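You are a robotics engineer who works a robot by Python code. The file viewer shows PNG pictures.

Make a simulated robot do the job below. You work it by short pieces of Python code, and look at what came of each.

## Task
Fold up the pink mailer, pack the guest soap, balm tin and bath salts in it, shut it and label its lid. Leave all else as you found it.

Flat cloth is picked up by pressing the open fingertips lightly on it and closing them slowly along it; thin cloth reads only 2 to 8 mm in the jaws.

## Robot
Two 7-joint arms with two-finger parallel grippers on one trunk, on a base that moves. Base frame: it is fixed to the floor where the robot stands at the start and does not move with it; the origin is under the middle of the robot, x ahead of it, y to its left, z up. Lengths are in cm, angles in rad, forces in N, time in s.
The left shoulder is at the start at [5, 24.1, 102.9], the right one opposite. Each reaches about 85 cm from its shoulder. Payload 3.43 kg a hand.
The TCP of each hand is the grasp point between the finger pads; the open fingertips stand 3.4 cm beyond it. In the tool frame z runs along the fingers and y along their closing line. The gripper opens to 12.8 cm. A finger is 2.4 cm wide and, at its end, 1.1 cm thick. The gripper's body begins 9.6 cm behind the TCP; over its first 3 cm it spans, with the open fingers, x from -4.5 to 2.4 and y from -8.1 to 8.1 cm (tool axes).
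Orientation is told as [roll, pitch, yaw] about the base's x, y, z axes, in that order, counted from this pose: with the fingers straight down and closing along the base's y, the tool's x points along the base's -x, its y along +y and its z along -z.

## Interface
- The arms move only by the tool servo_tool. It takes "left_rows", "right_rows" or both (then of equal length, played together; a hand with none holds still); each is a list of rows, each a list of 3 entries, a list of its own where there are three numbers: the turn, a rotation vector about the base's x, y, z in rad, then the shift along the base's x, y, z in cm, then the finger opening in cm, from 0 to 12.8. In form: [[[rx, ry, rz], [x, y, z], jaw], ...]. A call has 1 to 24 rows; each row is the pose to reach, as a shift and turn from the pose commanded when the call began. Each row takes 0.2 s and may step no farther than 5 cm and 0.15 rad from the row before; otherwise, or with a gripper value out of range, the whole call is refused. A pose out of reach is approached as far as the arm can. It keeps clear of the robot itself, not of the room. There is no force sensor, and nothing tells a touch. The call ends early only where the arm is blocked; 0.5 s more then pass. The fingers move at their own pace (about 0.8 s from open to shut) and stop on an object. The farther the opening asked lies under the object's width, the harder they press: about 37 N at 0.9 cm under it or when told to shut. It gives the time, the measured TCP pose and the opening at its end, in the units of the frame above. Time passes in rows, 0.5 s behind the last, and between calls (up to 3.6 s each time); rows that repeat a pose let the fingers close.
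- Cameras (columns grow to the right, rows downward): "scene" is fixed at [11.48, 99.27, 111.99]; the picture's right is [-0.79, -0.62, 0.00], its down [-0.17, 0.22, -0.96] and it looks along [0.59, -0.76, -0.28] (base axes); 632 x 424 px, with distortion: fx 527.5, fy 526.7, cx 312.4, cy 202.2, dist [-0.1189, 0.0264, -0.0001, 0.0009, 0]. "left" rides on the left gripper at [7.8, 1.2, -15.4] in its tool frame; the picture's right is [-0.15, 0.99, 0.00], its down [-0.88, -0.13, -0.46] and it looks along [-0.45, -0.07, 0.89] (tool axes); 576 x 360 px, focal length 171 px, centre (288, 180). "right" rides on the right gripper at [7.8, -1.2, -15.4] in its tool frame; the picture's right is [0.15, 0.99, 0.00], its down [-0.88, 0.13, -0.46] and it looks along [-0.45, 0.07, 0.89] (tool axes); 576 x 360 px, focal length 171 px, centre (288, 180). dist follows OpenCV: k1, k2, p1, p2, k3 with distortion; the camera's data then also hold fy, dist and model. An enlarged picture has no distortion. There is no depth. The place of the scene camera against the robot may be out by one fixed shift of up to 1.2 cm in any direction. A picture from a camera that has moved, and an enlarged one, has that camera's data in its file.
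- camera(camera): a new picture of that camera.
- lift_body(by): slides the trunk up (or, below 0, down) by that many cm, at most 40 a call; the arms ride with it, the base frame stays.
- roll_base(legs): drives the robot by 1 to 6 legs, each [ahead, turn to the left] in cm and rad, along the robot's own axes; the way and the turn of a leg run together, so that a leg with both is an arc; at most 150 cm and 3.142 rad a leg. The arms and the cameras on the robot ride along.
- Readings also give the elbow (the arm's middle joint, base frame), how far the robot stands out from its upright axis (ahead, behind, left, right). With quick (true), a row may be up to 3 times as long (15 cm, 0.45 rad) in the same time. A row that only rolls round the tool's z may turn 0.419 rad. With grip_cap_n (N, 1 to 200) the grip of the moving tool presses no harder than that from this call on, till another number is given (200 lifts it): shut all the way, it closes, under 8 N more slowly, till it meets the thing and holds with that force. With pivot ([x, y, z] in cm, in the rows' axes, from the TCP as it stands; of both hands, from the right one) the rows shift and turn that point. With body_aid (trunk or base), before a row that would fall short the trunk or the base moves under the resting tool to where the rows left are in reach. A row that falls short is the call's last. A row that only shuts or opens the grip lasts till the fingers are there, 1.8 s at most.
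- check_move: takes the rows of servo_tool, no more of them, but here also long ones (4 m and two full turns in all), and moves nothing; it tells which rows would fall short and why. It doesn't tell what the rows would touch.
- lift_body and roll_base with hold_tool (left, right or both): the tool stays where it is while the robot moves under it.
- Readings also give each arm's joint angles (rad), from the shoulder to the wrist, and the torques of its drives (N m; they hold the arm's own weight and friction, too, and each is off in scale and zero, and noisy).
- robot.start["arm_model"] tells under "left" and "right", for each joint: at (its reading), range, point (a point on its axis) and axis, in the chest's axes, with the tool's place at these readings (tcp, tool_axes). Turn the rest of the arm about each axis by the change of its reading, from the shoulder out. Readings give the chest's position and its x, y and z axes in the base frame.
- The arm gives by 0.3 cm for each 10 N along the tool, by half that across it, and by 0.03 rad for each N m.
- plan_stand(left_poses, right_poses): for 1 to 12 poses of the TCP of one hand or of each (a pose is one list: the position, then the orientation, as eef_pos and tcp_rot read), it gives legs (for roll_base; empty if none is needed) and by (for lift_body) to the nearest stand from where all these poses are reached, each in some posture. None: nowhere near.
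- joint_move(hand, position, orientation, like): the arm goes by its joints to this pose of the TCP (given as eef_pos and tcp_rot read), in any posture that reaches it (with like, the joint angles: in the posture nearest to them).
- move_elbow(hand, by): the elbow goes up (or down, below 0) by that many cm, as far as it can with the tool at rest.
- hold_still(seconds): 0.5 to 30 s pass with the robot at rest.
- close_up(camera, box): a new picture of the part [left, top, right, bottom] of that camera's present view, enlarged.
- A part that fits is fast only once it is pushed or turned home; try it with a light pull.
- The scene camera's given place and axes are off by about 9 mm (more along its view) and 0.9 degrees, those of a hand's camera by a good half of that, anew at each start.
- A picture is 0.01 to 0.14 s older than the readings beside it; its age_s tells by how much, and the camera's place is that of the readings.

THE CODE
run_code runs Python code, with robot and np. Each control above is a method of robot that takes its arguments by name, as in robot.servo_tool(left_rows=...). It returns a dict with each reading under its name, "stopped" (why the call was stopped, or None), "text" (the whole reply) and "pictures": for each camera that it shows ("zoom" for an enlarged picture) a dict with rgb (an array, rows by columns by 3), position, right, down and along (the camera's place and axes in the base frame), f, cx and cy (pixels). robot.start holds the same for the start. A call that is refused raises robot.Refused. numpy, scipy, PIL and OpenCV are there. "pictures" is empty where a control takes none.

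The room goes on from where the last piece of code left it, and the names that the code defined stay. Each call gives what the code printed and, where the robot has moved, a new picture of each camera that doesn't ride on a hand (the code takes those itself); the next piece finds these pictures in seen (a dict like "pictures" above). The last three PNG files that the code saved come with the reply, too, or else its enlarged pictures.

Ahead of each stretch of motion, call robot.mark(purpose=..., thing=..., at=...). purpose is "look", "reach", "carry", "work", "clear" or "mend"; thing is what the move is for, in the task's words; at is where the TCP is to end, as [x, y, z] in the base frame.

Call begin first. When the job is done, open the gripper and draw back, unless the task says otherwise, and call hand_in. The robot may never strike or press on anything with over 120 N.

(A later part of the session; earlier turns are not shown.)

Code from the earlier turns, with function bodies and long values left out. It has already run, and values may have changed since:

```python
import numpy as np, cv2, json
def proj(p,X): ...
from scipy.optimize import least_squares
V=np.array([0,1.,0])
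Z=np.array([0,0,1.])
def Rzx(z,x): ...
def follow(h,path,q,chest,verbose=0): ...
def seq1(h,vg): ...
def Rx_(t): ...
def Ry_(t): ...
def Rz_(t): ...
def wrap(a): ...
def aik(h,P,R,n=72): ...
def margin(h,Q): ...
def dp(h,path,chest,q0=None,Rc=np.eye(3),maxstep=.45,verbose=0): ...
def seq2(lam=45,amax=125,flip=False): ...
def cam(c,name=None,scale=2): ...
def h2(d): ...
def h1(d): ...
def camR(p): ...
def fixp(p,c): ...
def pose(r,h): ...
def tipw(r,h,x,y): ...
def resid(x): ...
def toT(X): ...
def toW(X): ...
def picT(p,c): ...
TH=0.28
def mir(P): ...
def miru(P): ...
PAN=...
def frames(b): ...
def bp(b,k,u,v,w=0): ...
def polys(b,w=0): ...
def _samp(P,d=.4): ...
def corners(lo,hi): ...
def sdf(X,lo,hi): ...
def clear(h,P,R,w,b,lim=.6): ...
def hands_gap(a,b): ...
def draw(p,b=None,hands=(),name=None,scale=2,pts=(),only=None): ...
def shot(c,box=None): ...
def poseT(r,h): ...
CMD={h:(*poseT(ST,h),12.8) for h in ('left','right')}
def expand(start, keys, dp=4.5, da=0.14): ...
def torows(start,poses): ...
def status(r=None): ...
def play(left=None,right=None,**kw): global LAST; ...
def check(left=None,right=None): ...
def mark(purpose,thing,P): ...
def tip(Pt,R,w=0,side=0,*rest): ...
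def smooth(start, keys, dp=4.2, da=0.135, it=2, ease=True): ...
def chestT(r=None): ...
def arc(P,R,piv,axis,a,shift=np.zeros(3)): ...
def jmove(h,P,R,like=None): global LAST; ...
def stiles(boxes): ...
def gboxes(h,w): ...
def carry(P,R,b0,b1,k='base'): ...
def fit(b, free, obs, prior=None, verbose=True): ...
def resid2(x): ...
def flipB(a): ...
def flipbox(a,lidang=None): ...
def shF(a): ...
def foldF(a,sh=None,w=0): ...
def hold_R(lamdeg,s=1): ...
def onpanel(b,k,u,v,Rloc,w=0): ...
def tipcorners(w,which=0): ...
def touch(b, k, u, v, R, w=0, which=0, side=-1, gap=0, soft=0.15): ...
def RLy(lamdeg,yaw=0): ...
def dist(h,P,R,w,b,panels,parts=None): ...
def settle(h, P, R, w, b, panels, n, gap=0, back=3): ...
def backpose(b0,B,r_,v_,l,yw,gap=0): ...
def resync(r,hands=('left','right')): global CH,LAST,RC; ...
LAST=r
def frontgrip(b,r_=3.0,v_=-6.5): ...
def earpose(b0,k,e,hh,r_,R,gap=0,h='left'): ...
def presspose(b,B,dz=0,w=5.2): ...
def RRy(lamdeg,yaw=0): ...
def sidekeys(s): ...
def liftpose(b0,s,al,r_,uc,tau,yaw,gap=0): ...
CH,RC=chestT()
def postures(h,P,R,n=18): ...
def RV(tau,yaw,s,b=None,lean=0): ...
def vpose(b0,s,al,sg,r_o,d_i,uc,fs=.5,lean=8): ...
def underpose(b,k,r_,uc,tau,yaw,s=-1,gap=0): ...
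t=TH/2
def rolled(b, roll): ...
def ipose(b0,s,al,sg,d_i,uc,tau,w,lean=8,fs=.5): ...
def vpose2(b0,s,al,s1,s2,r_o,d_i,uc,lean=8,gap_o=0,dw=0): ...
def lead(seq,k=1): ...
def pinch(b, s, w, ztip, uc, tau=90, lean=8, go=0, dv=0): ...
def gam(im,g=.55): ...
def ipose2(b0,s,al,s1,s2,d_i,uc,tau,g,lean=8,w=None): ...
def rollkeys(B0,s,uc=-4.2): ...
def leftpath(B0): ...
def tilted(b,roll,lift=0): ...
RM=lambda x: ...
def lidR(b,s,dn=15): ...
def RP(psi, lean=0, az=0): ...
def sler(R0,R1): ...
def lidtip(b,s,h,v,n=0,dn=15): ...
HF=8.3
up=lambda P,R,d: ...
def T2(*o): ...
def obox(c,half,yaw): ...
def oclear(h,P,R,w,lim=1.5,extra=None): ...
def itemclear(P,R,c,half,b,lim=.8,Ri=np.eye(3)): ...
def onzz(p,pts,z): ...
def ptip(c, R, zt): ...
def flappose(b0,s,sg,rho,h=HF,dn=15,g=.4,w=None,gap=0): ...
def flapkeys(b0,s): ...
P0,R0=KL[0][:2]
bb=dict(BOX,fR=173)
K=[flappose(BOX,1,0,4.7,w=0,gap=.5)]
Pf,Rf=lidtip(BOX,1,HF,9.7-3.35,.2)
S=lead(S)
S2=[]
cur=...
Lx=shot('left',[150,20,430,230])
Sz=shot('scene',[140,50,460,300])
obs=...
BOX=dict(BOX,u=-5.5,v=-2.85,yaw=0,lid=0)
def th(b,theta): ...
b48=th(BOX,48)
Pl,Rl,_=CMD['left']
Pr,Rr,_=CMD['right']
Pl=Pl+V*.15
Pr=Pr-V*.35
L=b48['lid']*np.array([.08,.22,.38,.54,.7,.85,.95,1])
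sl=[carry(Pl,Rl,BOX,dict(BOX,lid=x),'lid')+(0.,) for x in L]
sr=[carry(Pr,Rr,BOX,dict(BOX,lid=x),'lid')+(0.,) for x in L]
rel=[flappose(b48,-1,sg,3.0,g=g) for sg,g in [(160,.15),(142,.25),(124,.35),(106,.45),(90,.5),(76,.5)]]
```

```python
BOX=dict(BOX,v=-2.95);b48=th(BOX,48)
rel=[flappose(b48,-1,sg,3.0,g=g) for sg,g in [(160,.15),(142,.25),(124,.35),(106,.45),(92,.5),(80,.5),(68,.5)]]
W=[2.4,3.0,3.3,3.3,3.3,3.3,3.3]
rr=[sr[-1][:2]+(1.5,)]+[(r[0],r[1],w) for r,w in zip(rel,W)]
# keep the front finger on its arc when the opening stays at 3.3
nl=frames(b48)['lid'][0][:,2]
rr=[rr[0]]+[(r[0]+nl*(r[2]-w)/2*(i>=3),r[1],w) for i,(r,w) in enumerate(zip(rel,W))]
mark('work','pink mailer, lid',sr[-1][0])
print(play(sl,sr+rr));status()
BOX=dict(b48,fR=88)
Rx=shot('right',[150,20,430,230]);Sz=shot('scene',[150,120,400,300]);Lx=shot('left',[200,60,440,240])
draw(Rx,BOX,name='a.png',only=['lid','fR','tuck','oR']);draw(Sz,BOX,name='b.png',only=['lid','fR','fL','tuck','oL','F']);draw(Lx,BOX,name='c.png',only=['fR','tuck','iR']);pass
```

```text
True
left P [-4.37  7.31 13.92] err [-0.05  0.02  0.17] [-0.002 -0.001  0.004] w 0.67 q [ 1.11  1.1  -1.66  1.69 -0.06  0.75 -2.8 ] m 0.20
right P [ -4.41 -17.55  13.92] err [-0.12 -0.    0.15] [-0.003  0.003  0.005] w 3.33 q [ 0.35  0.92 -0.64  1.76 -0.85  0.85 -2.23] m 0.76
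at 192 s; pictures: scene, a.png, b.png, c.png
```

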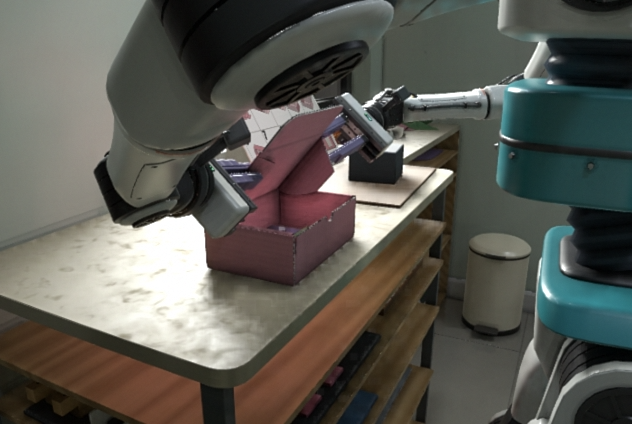

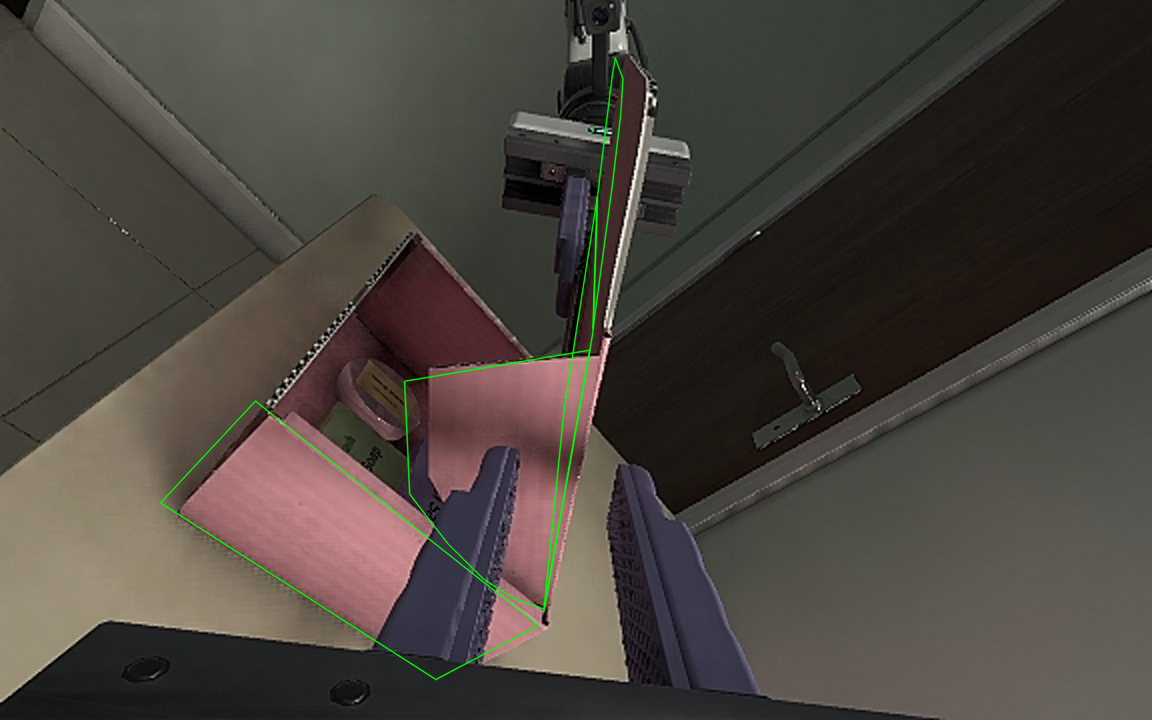

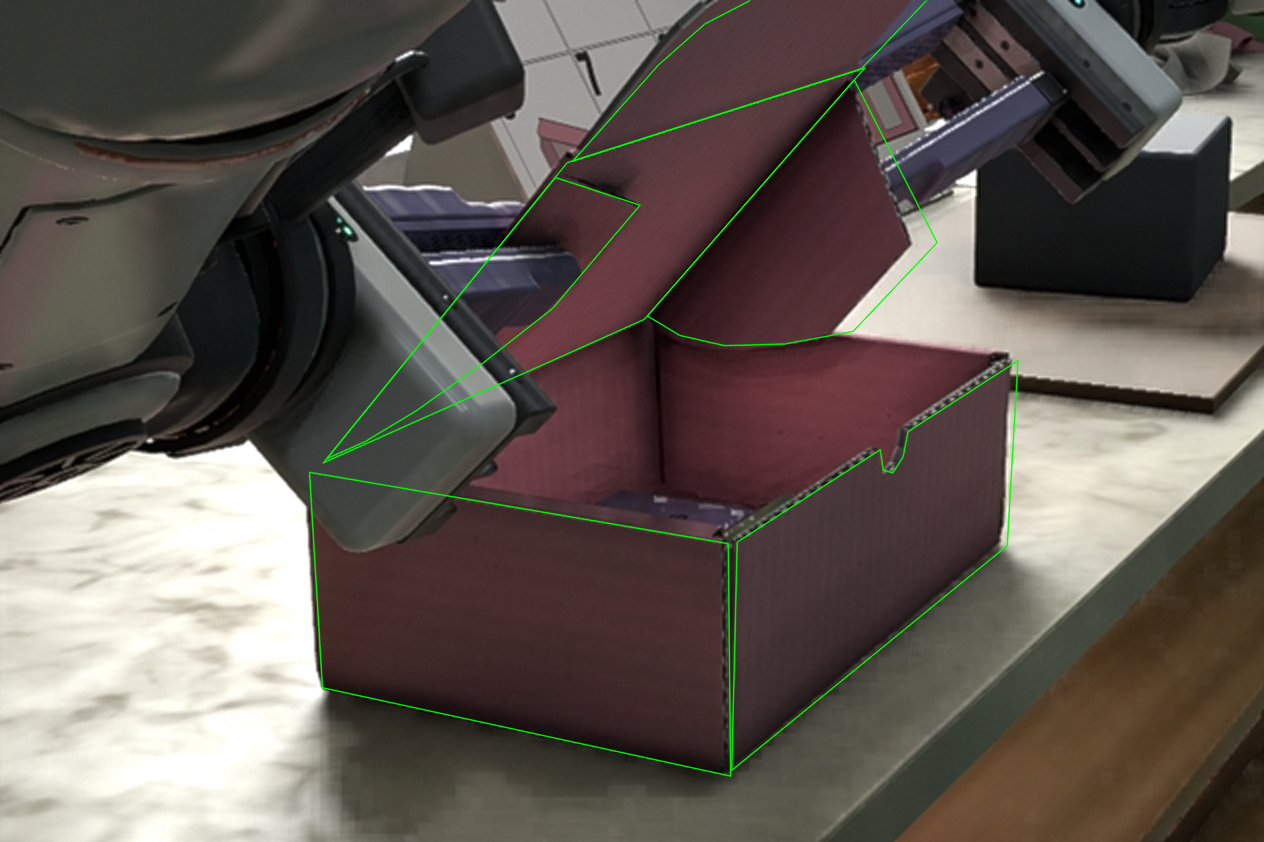

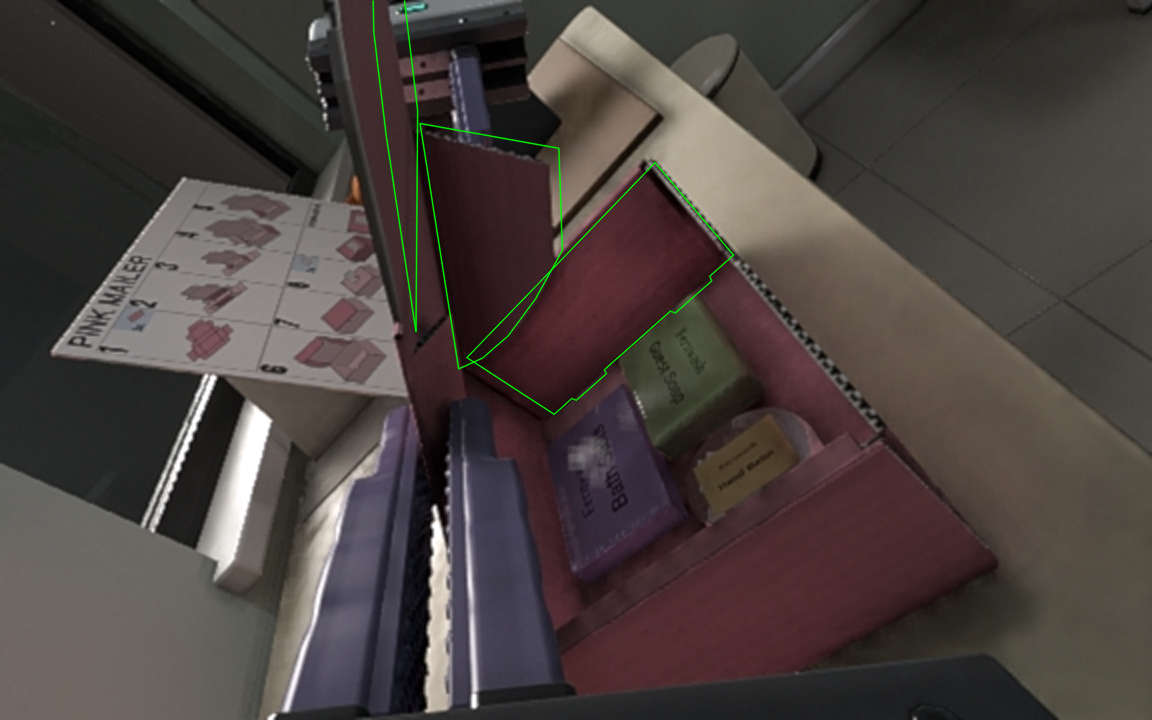

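```python
obs=[(Rx,2,[('fR',24.7,-15.7,0,430,369),('fR',26.7,-9.7,0,602,356),('oR',-7.1,-17.75,-t,268,413),('oR',-7.1,-10.8,-t,180,514),('F',-13.85,10.45,0,413,235),('tuck',33.45,6.9,0,624,56)]),
(Sz,2,[('fR',24.7,-15.7,0,908,243),('oL',7.1,10.8,-t,320,688),('oL',-7.1,10.8,-t,730,773),('oL',-7.1,17.75,0,724,541),('F',-13.85,-10.45,0,1008,358),('F',-6.95,-10.45,-t,1001,545),('lid',27.3,9.7,0,568,157),('lid',27.3,-9.7,0,864,70)]),
(Lx,2,[('fR',24.7,-15.7,0,548,163),('oL',-7.1,10.8,-t,997,564),('oL',-7.1,17.75,0,884,442),('oR',-7.1,-17.75,0,646,164),('lid',27.3,9.7,0,398,330)])]
b1=fit(BOX,['u','v','yaw','lid','fR','F','tuck'],obs)
draw(Rx,b1,name='a.png',only=['lid','fR','tuck','oR','F']);draw(Sz,b1,name='b.png',only=['lid','fR','fL','tuck','oL','F']);draw(Lx,b1,name='c.png',only=['fR','tuck','iR','oL']);pass
```

```text
{'u': -5.16, 'v': -3.11, 'yaw': 0.58, 'lid': 45.63, 'fR': 103.01, 'F': 88.32, 'tuck': 1.35} rms cm 0.177 max 0.54
at 192 s; pictures: a.png, b.png, c.png
```

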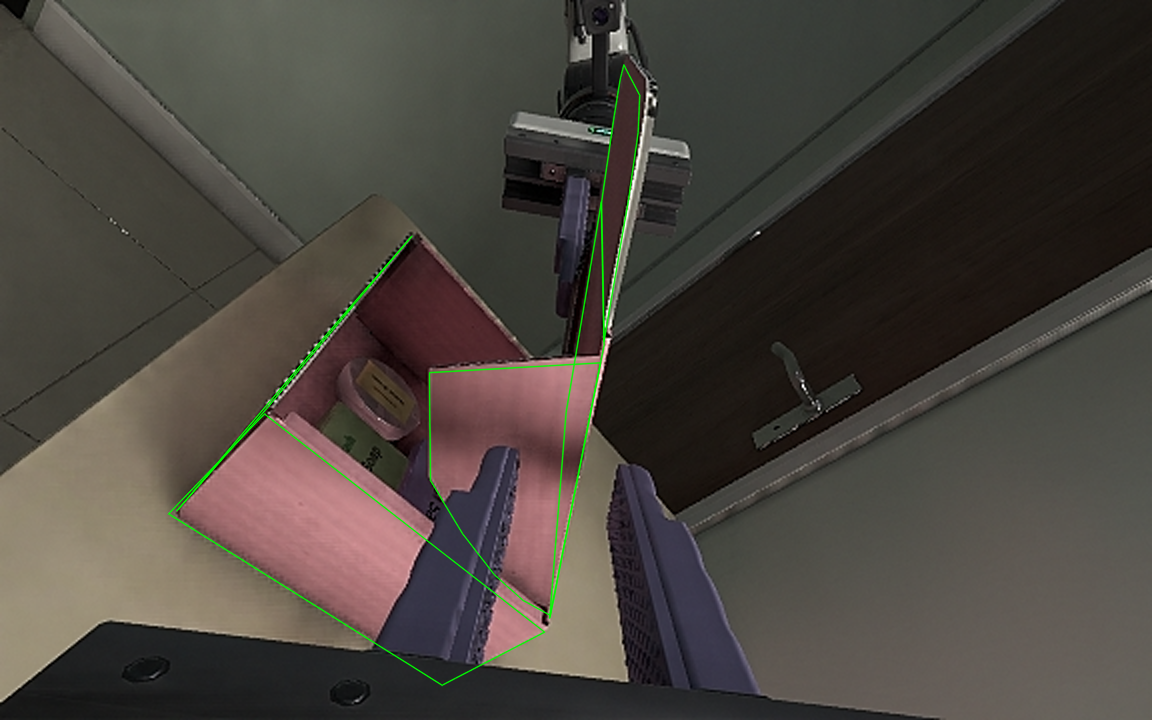

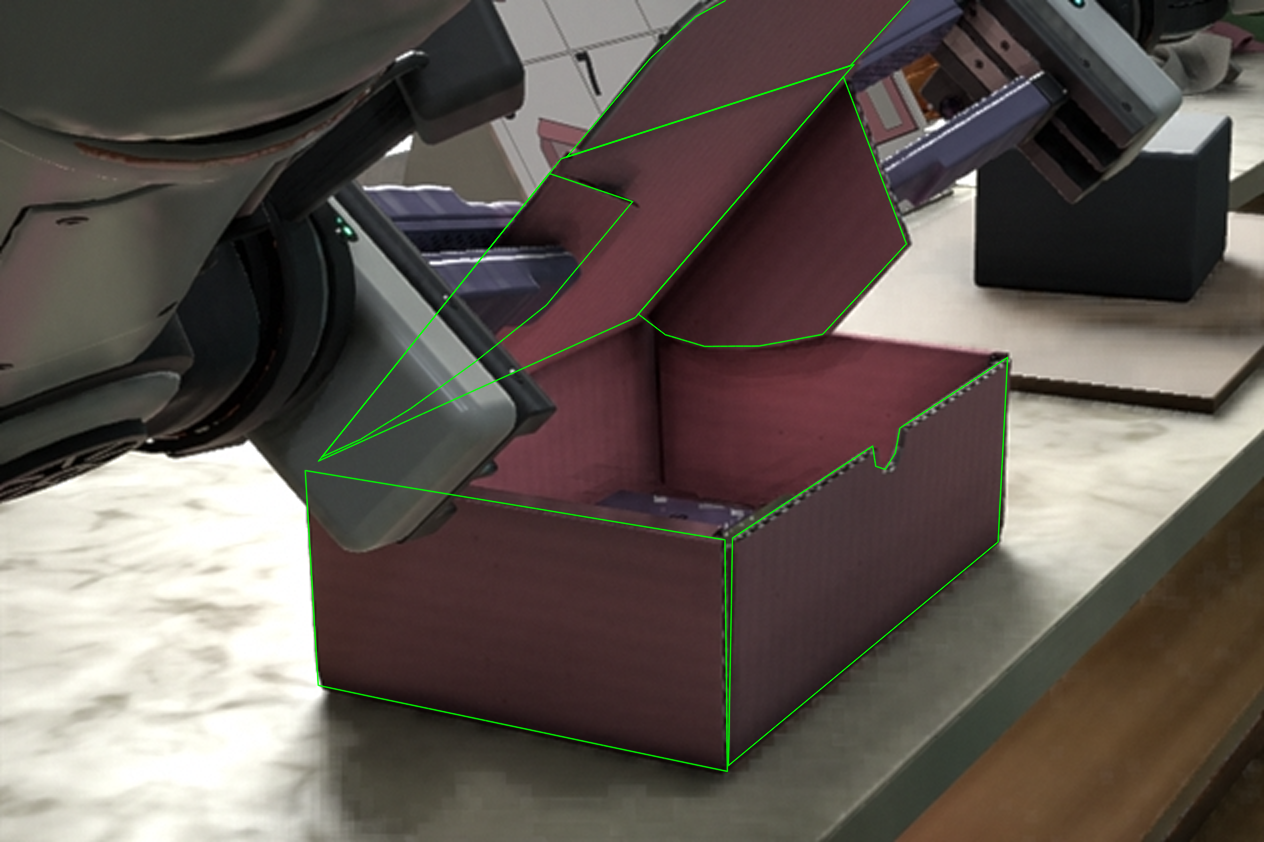

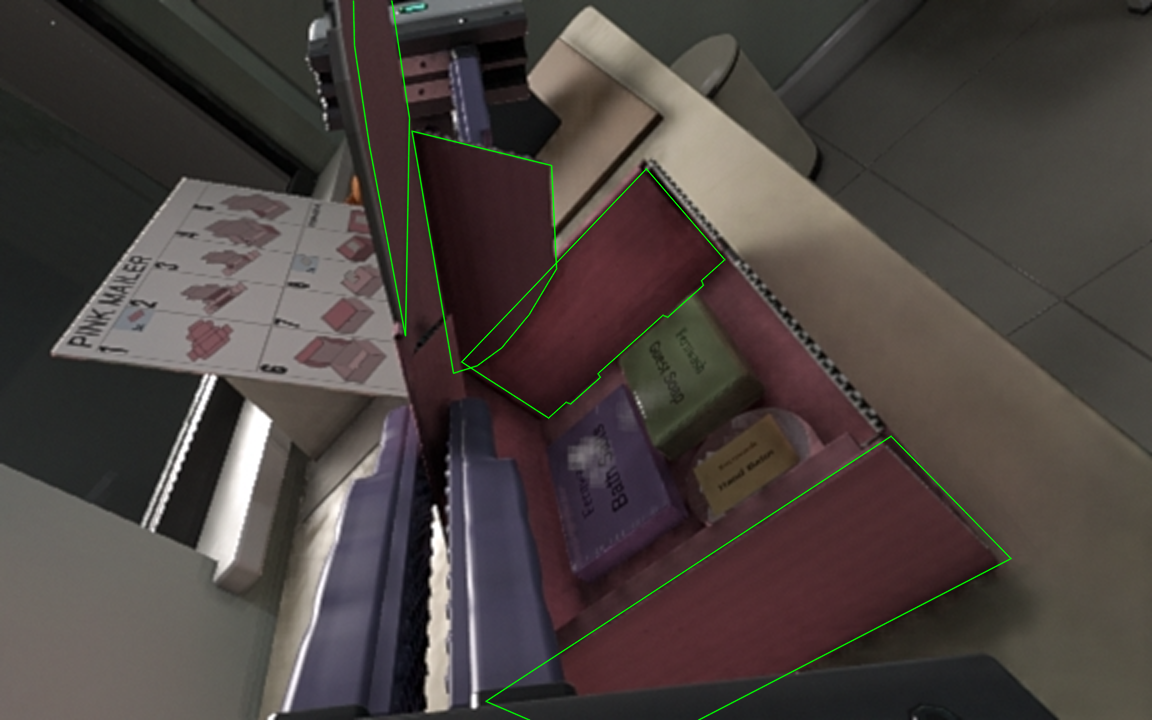

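```python
BOX=dict(b1,u=-5.25,v=-3.05,yaw=.5,lid=45.8,tuck=1.5)
VC=-1.5
def tuckpose(b0,phi,d,pitch=0,g=.4,w=None,gap=0,vc=VC):
    b=dict(b0,tuck=phi);R=RP(90+b0['yaw'],pitch,b0['yaw']);Rl_,tl=frames(b)['lid'];n=Rl_[:,2];y=R[:,1]
    P=touch(b,'tuck',27.3+d,vc,R,0,-1,gap=gap,soft=.25);P=P+Rl_[:,1]*(vc-(P+3.4*R[:,2]-tl)@Rl_[:,1])
    if w is None:w=(TH/2+g+(P+3.4*R[:,2]-tl)@n)/(-y@n)
    return P+y*w/2,R,float(w),b
KT=[tuckpose(BOX,1.5,4.8,w=5.6,gap=1.2),tuckpose(BOX,1.5,4.8,w=5.6)]+[tuckpose(BOX,p,d,pi,w=w,g=g) for p,d,pi,w,g in [(16,4.7,0,5.6,0),(32,4.5,0,5.6,0),(48,4.2,0,5.6,0),(64,3.95,0,5.6,0),(80,3.8,1,5.6,0),(94,3.75,3,None,.1),(108,3.7,5,None,0)]]
for P,R,w,b in KT:print(b['tuck'],P.round(2),round(w,2),clear('right',P,R,w,b,.8),hands_gap(CMD['left'],(P,R,w)))
Pr,Rr,wr=CMD['right'];P0,R0=KT[0][:2];g=sler(Rr,R0)
sr=smooth(CMD['right'],[(Pr-Rr[:,2]*2.5,Rr,wr),(np.array([-4.5,-19.5,21]),g(.35),4.5),(np.array([-5,-14,27]),g(.7),5.6),(P0+np.array([.3,-1,1.2]),R0,5.6),(P0,R0,5.6)],it=1)
for s in sr:print(s[0].round(1),round(s[2],1),clear('right',*s,BOX,1.5))
S=sr+[k[:3] for k in KT[1:]]
print(dp('right',[CMD['right'][:2]]+[s[:2] for s in S],CH,np.array(LAST['right_joint angles']),RC,verbose=4)[0]);check(right=S)
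```

```text
1.5 [-5.21 -4.55 24.88] 5.6 {} 9.8
1.5 [-6.08 -4.56 24.06] 5.6 {'f-:tuck': 0.0} 9.2
16 [-6.84 -4.56 23.12] 5.6 {'f-:tuck': 0.0} 8.6
32 [-7.38 -4.57 21.91] 5.6 {'f-:tuck': 0.01} 8.0
48 [-7.62 -4.57 20.61] 5.6 {'f-:tuck': 0.0} 7.5
64 [-7.57 -4.57 19.58] 5.6 {'f+:lid': 0.78, 'f-:tuck': 0.03} 7.2
80 [-7.26 -4.57 18.66] 5.6 {'f+:lid': 0.49, 'f-:tuck': 0.04} 7.1
94 [-7.1  -4.57 18.01] 5.07 {'f+:lid': 0.14, 'f-:tuck': 0.04} 7.0
108 [-6.75 -4.56 17.52] 4.6 {'f+:lid': 0.03, 'f-:tuck': 0.02} 7.0
[ -4.6 -19.5  14.7] 3.4 {}
[ -4.7 -19.8  16.4] 3.7 {}
[ -4.6 -19.7  18.1] 4.0 {}
[ -4.5 -19.6  19.8] 4.3 {}
[ -4.6 -19.   21.4] 4.6 {}
[ -4.7 -17.8  22.9] 4.8 {}
[ -4.8 -16.4  24.4] 5.1 {}
[ -4.9 -15.   25.8] 5.4 {}
[ -5.  -13.3  26.8] 5.6 {}
[ -5.  -11.   26.7] 5.6 {}
[-4.9 -8.6 26.4] 5.6 {}
[-5.  -5.8 25.8] 5.6 {}
[-5.2 -4.5 24.9] 5.6 {'f-:tuck': 1.2}
0 [ 0.32  0.89 -0.62  1.73 -0.86  0.87 -2.25] [ 13. -48. -19.]
4 [ 0.61  1.09 -0.68  2.04 -1.34  0.9  -1.36] [ 15. -51. -12.]
8 [ 1.3   0.8  -1.04  2.04 -1.6   1.44 -0.54] [ 27. -45.  -5.]
12 [ 1.73  0.23 -1.48  1.56 -1.42  1.67 -0.22] [ 35. -29.   5.]
16 [ 1.79  0.19 -1.67  1.63 -1.35  1.51 -0.14] [ 35. -28.   7.]
20 [ 1.72  0.19 -1.7   1.68 -1.49  1.45 -0.09] [ 36. -28.   4.]
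('ok', 0.34, 5.2)
right 21 rows: every row is in reach
at 192 s; pictures: scene
```

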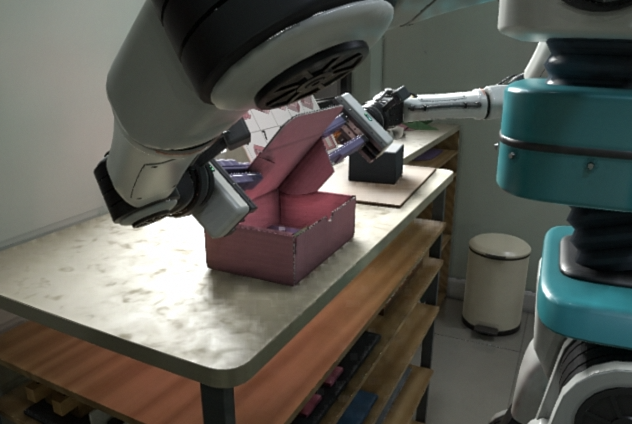

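```python
VC=0.
KT=[tuckpose(BOX,1.5,4.8,w=5.6,gap=1.2,vc=VC),tuckpose(BOX,1.5,4.8,w=5.6,vc=VC)]+[tuckpose(BOX,p,d,pi,w=w,g=g,vc=VC) for p,d,pi,w,g in [(16,4.7,0,5.6,0),(32,4.5,0,5.6,0),(48,4.2,0,5.6,0),(64,3.95,0,5.6,0),(80,3.8,1,5.6,0),(94,3.75,3,None,.1),(108,3.7,5,None,0)]]
P0,R0=KT[0][:2]
sr=smooth(CMD['right'],[(Pr-Rr[:,2]*2.5,Rr,wr),(np.array([-4.5,-19.5,21]),g(.35),4.5),(np.array([-5,-14,27]),g(.7),5.6),(P0+np.array([.3,-1,1.2]),R0,5.6),(P0,R0,5.6)],it=1)
sr=[(s[0],s[1],3.3 if i<3 else 5.6) for i,s in enumerate(sr)]
print([clear('right',*s,BOX,1.0) for s in sr])
mark('work','pink mailer, tuck flap',KT[-1][0])
print(play(right=sr+[k[:3] for k in KT[1:7]]));status()
bb=KT[6][3]
Rx=shot('right',[120,20,460,230]);Sz=shot('scene',[150,120,400,300]);Lx=shot('left',[200,40,440,220])
draw(Rx,bb,name='a.png',only=['lid','tuck','F']);draw(Sz,bb,name='b.png',only=['lid','fR','tuck','oL','F']);draw(Lx,bb,name='c.png',only=['fR','tuck','iR']);pass
```

```text
[{}, {}, {}, {}, {}, {}, {}, {}, {}, {}, {}, {}, {}]
True
left P [-4.19  7.35 13.57] err [ 0.14  0.07 -0.18] [ 0.004 -0.003  0.008] w 0.69 q [ 1.12  1.1  -1.68  1.68 -0.05  0.75 -2.82] m 0.18
right P [-7.44 -2.92 18.85] err [-0.17  0.15  0.19] [0.005 0.012 0.005] w 5.66 q [ 1.56  0.14 -1.47  1.6  -1.58  1.66 -0.11] m 0.34
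at 196 s; pictures: scene, a.png, b.png, c.png
```

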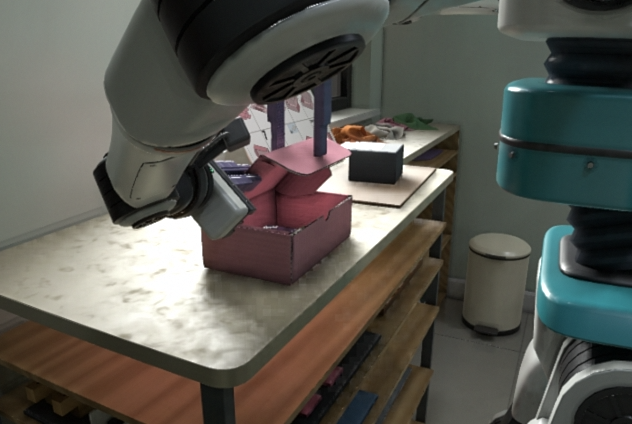

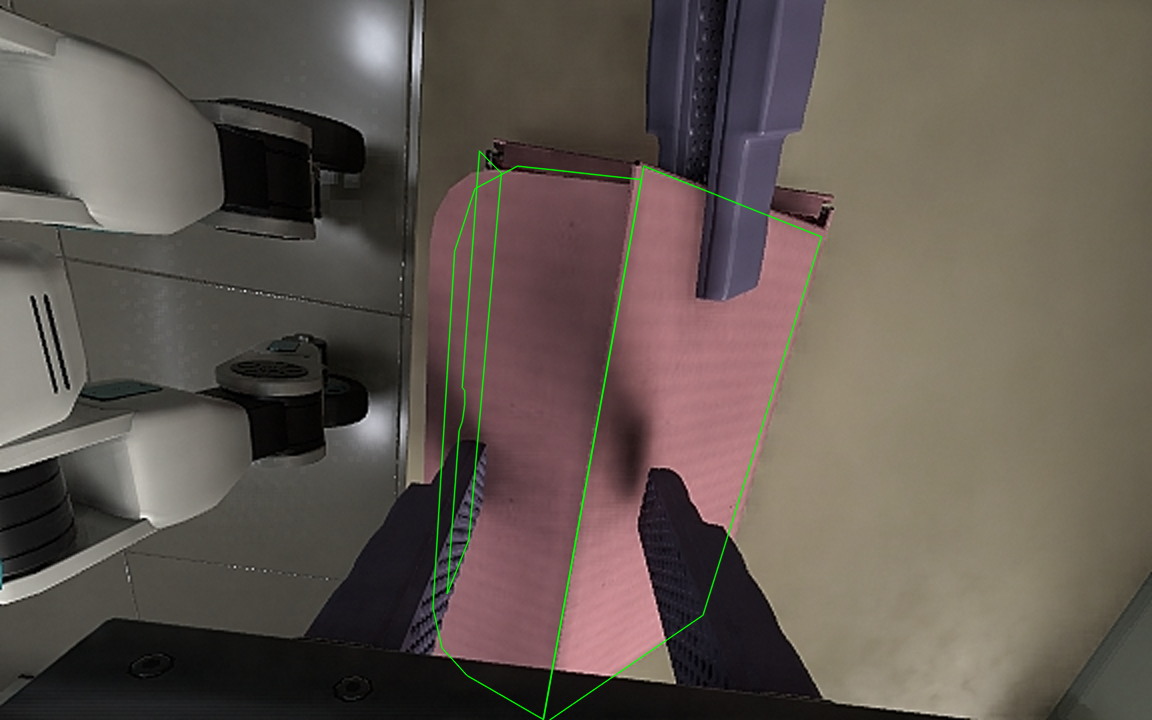

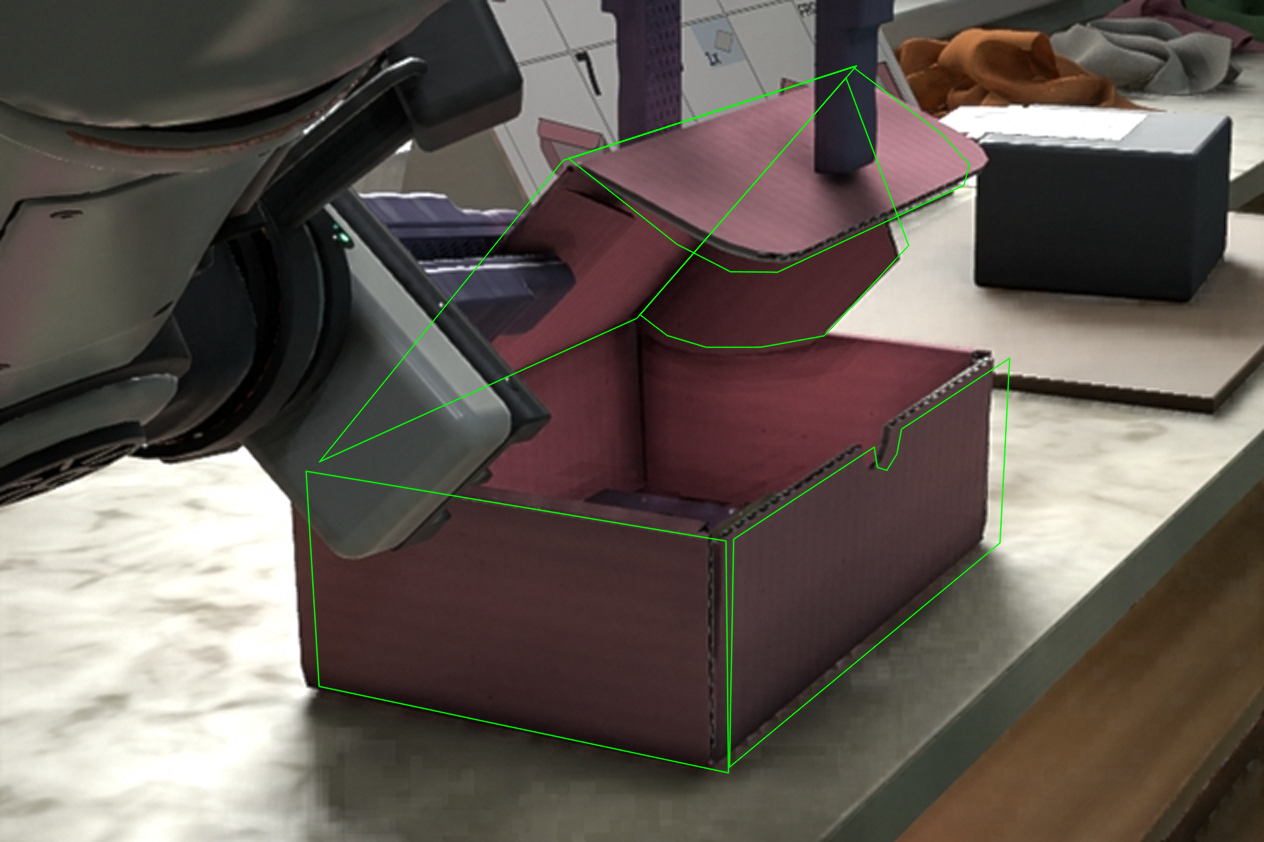

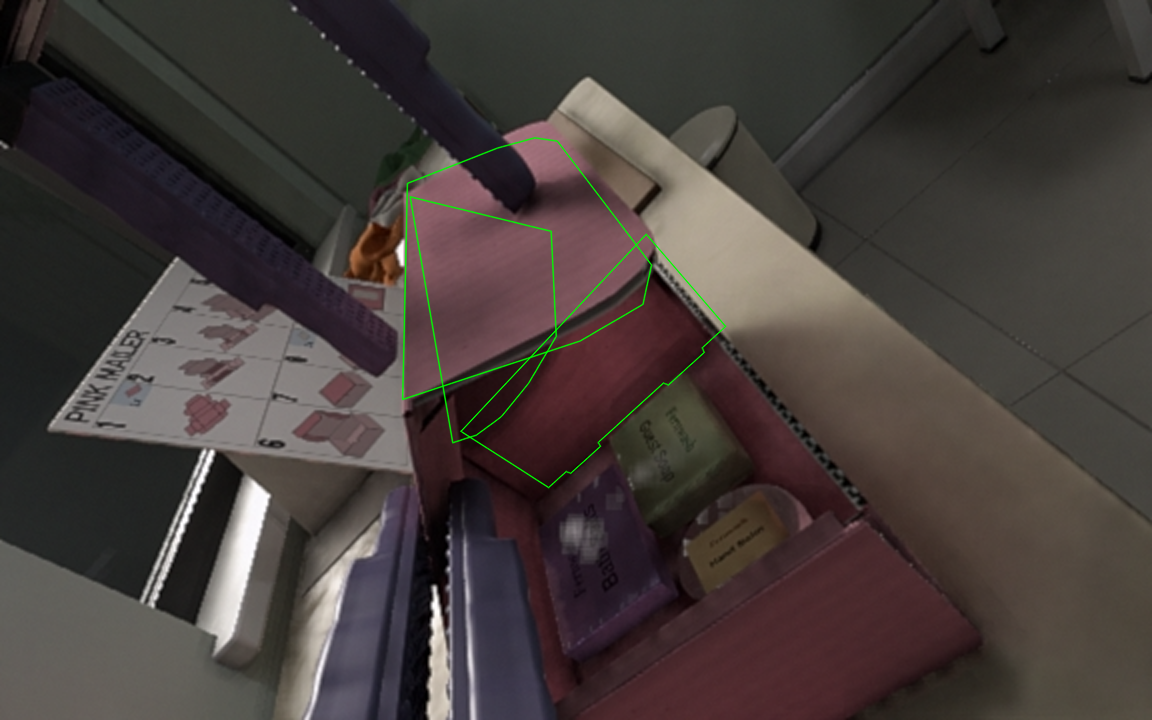

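```python
obs=[(Rx,2,[('lid',27.3,9.7,-t,639,162),('oL',-7.1,17.75,-t,495,141),('oL',7.1,17.75,-t,833,208),('F',-13.85,10.45,0,489,154),('lid',13.85,9.7,-t,826,232)]),
(Sz,2,[('fR',24.7,-15.7,0,898,258),('oL',7.1,10.8,-t,305,685),('oL',-7.1,10.8,-t,714,766),('oL',-7.1,17.75,0,708,539),('F',-13.85,-10.45,0,990,356),('F',-6.95,-10.45,-t,984,538),('lid',27.3,9.7,0,572,166),('B',13.85,-9.9,t,640,320)]),
(Lx,2,[('oL',-7.1,10.8,-t,982,637),('oL',-7.1,17.75,0,868,513),('lid',27.3,9.7,0,409,403)])]
b1=fit(dict(bb,tuck=70),['u','v','yaw','lid','B','F'],obs)
# tuck end edge: depth and angle from the scene and right views
def edge_res(x):
    b=dict(b1,tuck=x[0]);out=[]
    for p,pts in ((Sz,[(830,240),(900,210),(960,183)]),(Rx,[(430,280),(427,380),(426,460)]),(Lx,[(540,350),(600,315)])):
        A,Bq=proj(p,np.array([bp(b,'tuck',27.3+x[1],5),bp(b,'tuck',27.3+x[1],-5)]))*2-.5;n=np.array([-(Bq-A)[1],(Bq-A)[0]]);n/=np.linalg.norm(n)
        d=(bp(b,'tuck',33,0)-p['position'])@p['along']
        out+=[(np.array(q)-A)@n*d/p['f']/2 for q in pts]
    return out
s=least_squares(edge_res,[70,6.2]);print(s.x,np.round(s.fun,2));b1['tuck']=s.x[0]
P,R=poseT(LAST,'right');Rp_,tp=frames(b1)['tuck'];print(((tipcorners(5.66,-1)@R.T+P-tp)@Rp_).round(2));print(clear('right',P,R,5.66,b1,2))
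draw(Rx,b1,name='a.png',only=['lid','tuck','F']);draw(Sz,b1,name='b.png',only=['lid','fR','tuck','oL','F']);pass
```

```text
{'u': -4.59, 'v': -3.06, 'yaw': 1.07, 'lid': 42.83, 'B': 90.33, 'F': 87.58} rms cm 0.114 max 0.34
[74.11033686  4.88277267] [ 0.91  0.94  0.93  1.52  1.39  1.24 -3.04 -0.91]
[[31.93 -0.97 -0.78]
 [30.95 -0.97 -0.28]
 [31.91  1.43 -0.78]
 [30.93  1.43 -0.28]]
{'f+:lid': 0.59, 'f-:tuck': 0.14}
at 196 s; pictures: a.png, b.png
```

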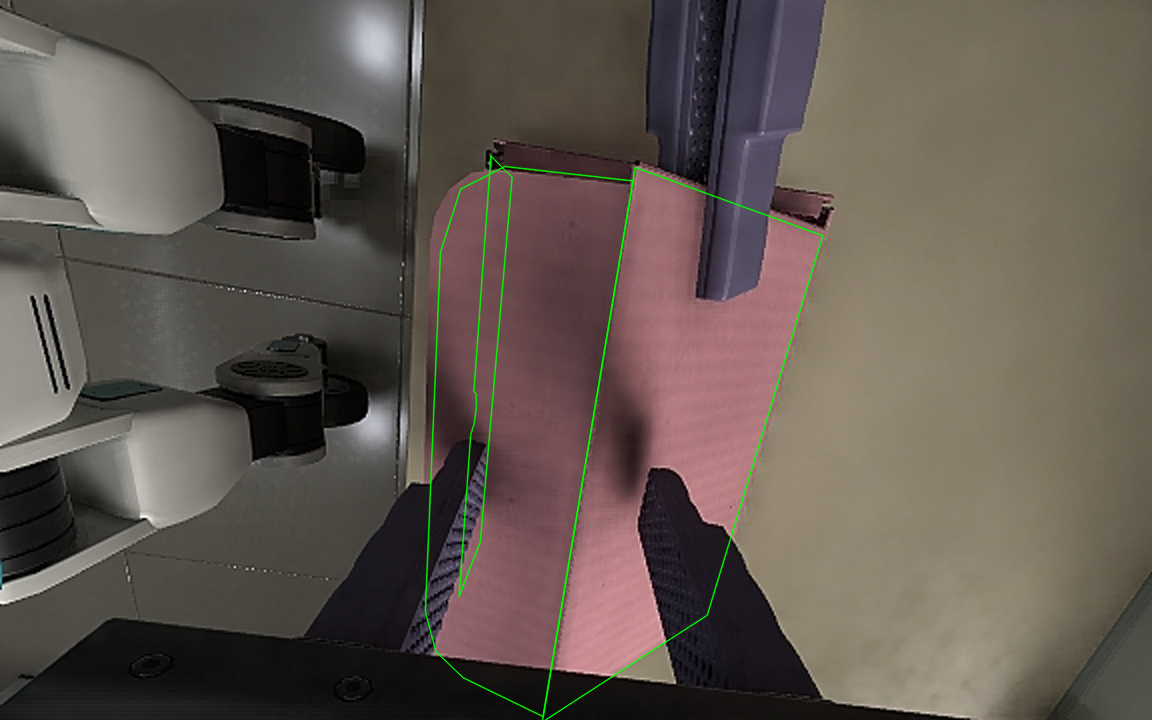

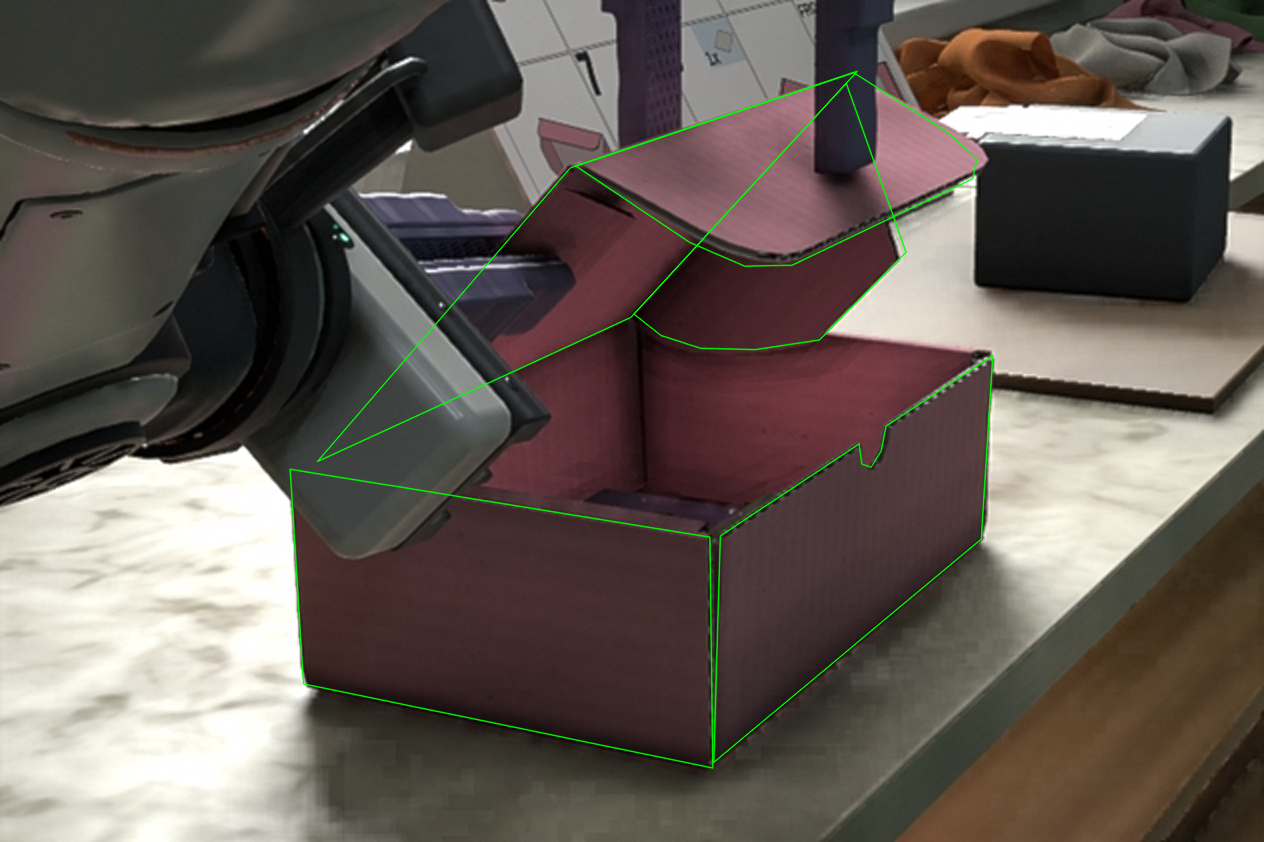

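```python
PAN['tuck']=PAN['tuck'][:3]+([(27.3,9.35),(31.3,9.35),(33.0,8.7),(33.7,6.9),(33.7,-6.9),(33.0,-8.7),(31.3,-9.35),(27.3,-9.35)],)
BOX=dict(b1,tuck=70)
KT=[tuckpose(BOX,p,d,pi,g=g,vc=.15) for p,d,pi,g in [(84,3.7,2,.3),(97,3.7,4,.1),(110,3.7,6,-.05)]]
for P,R,w,b in KT:print(b['tuck'],P.round(2),round(w,2),clear('right',P,R,w,b,.8))
print(CMD['right'][0].round(2))
sr=expand(CMD['right'],[k[:3]+(2,) for k in KT]);W=[5.6,5.25,5.25,4.9,4.9,KT[-1][2]]
W=[KT[0][2],KT[0][2],KT[1][2],KT[1][2],KT[2][2],KT[2][2]];print(np.round(W,2))
sr=[(s[0],s[1],w) for s,w in zip(sr,W)]
mark('work','pink mailer, tuck flap',sr[-1][0])
print(play(right=sr));status()
bb=dict(BOX,tuck=107)
Rx=shot('right',[120,20,460,230]);Sz=shot('scene',[150,120,400,300]);Lx=shot('left',[200,40,440,220])
draw(Rx,bb,name='a.png',only=['lid','tuck','F']);draw(Sz,bb,name='b.png',only=['lid','fR','tuck','oL','F']);draw(Lx,bb,name='c.png',only=['fR','tuck','iR']);pass
```

```text
84 [-7.31 -2.96 18.26] 5.37 {'f+:lid': 0.3, 'f-:tuck': 0.0}
97 [-7.07 -2.96 17.69] 5.03 {'f+:lid': 0.1, 'f-:tuck': 0.02}
110 [-6.78 -2.95 17.24] 4.52 {'f+:lid': -0.05, 'f-:tuck': 0.02}
[-7.27 -3.07 18.66]
[5.37 5.37 5.03 5.03 4.52 4.52]
True
left P [-4.44  7.37 13.63] err [-0.12  0.09 -0.12] [ 0.003 -0.004  0.007] w 0.69 q [ 1.12  1.1  -1.68  1.68 -0.05  0.75 -2.82] m 0.18
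right P [-6.96 -2.87 17.52] err [-0.18  0.08  0.28] [0.001 0.01  0.001] w 4.56 q [ 1.56  0.15 -1.51  1.66 -1.68  1.62 -0.07] m 0.39
at 198 s; pictures: scene, a.png, b.png, c.png
```

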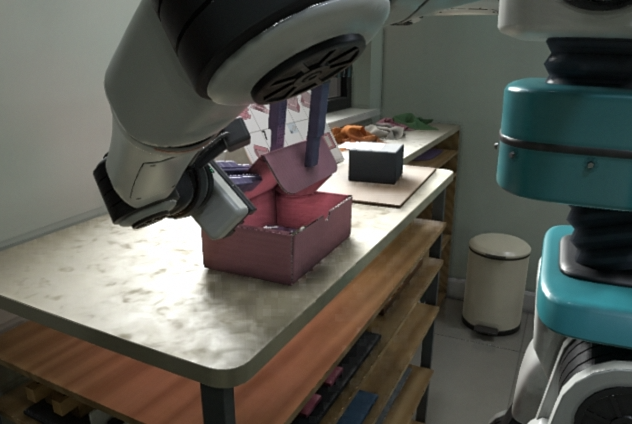

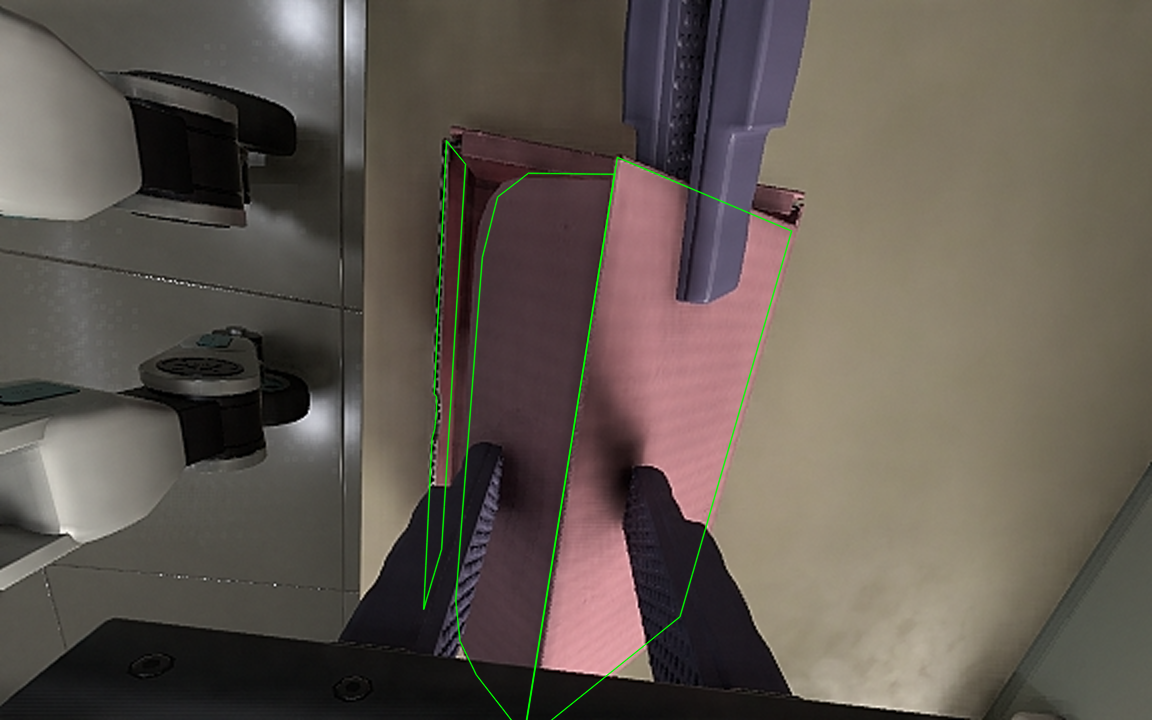

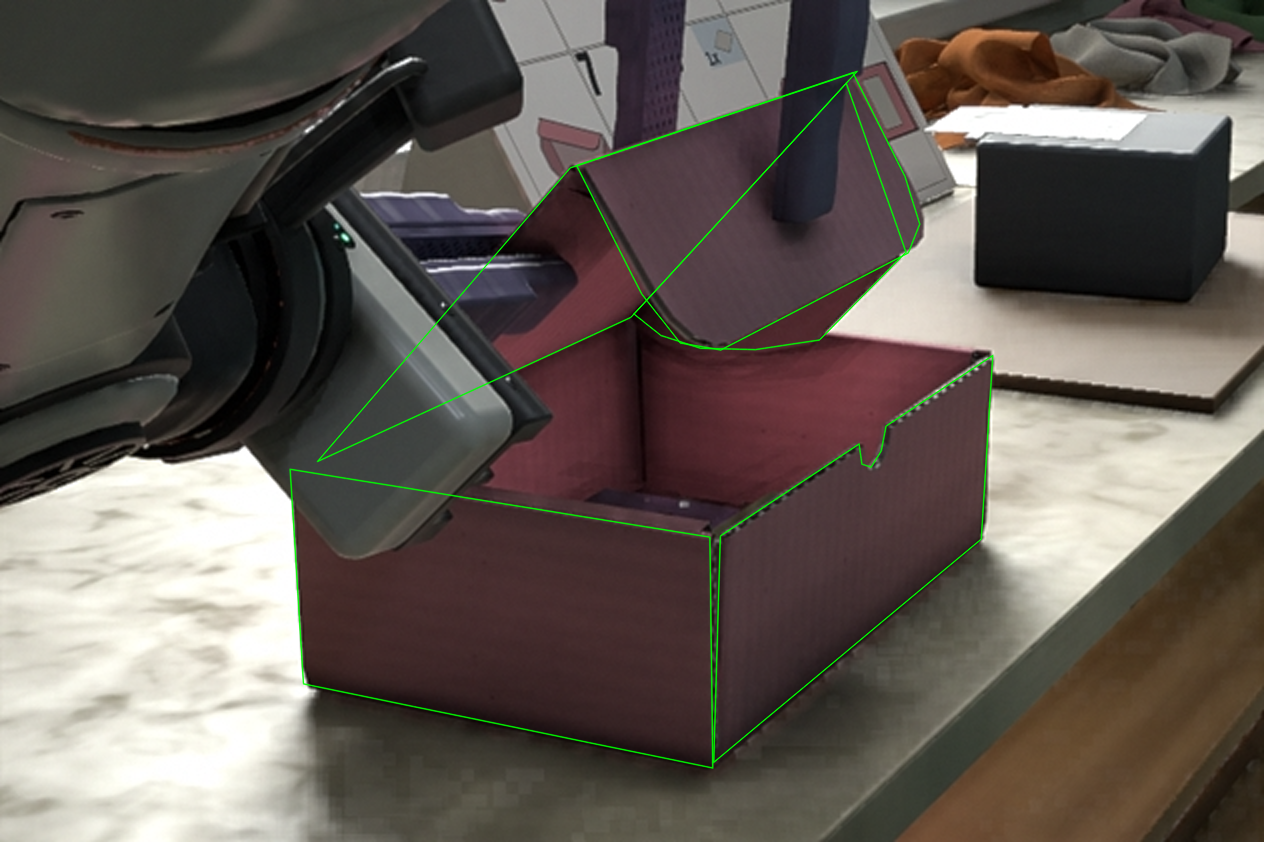

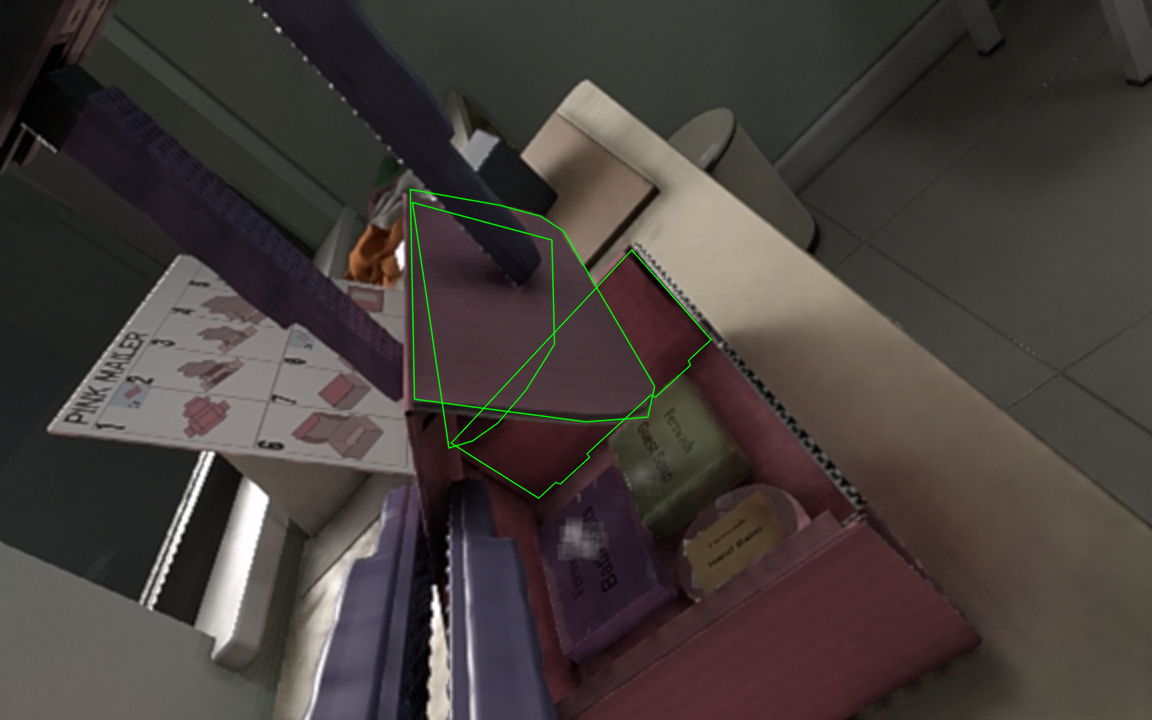

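```python
BOX=dict(bb)
Pl,Rl,_=CMD['left'];Pm,Rm_=poseT(LAST,'left')
rel=[flappose(BOX,1,sg,3.0,g=g) for sg,g in [(160,.2),(142,.3),(124,.4),(106,.5),(90,.5),(70,.5)]]
nl=frames(BOX)['lid'][0][:,2];W=[2.4,3.0,3.3,3.3,3.3,3.3]
sl=[(Pl,Rl,1.5)]+[(r[0]+nl*(r[2]-w)/2*(i>=3),Rl,w) for i,(r,w) in enumerate(zip(rel,W))]
sl+=[(sl[-1][0]-Rl[:,2]*2,Rl,3.3),(sl[-1][0]-Rl[:,2]*3.5,Rl,3.3)]
print(Pl.round(2),[s[0].round(2) for s in sl])
Pr,Rr,wr=CMD['right'];th0=180-BOX['B']-BOX['lid'];print(th0)
TH_=th0+(21.5-th0)*np.array([.08,.22,.4,.58,.75,.9,1])
sr=[carry(Pr+Z*.1,Rr,BOX,th(BOX,x),'lid')+(wr,) for x in TH_]
for x,s in zip(TH_,sr):b=dict(th(BOX,x),fL=103);print(round(x,1),s[0].round(2),clear('right',*s,b,1.2),clear('left',*sl[-1],b,1.5),bp(b,'tuck',33.7,0).round(2),bp(b,'F',-13.85,0).round(2),hands_gap(sl[-1],s))
check(sl,[CMD['right']]*len(sl));check(right=sr)
```

```text
[-4.33  7.28 13.75] [array([-4.33,  7.28, 13.75]), array([-4.48,  7.31, 13.44]), array([-4.74,  7.9 , 13.2 ]), array([-4.91,  8.69, 13.05]), array([-4.97,  9.6 , 13.02]), array([-4.8 , 10.37, 13.19]), array([-4.37, 11.46, 13.61]), array([-4.71, 13.39, 14.  ]), array([-4.97, 14.84, 14.29])]
46.835171804171395
44.8 [-7.14 -2.96 17.01] {'f+:lid': 0.03, 'f-:tuck': -0.14} {} [-10.21  -3.17  10.86] [-11.83  -3.2    7.03] 12.9
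41.3 [-7.74 -2.97 16.41] {'f+:lid': 0.03, 'f-:tuck': -0.14} {} [-10.42  -3.17  10.08] [-11.83  -3.2    7.03] 12.9
36.7 [-8.45 -2.98 15.58] {'f+:lid': 0.03, 'f-:tuck': -0.14} {} [-10.62  -3.17   9.05] [-11.83  -3.2    7.03] 13.0
32.1 [-9.1 -3.  14.7] {'f+:lid': 0.03, 'f-:tuck': -0.14} {} [-10.74  -3.18   8.02] [-11.83  -3.2    7.03] 13.0
27.8 [-9.64 -3.01 13.82] {'f+:lid': 0.03, 'f-:tuck': -0.14} {} [-10.78  -3.18   7.03] [-11.83  -3.2    7.03] 13.0
24.0 [-10.07  -3.01  13.01] {'f+:lid': 0.03, 'f-:tuck': -0.14} {} [-10.75  -3.18   6.17] [-11.83  -3.2    7.03] 13.0
21.5 [-10.32  -3.02  12.46] {'f-:F': 0.74, 'f+:lid': 0.03, 'f-:tuck': -0.14} {} [-10.7   -3.18   5.59] [-11.83  -3.2    7.03] 13.0
left 9 rows: every row is in reach
right 9 rows: every row is in reach
right 7 rows: every row is in reach
at 198 s; pictures: scene
```

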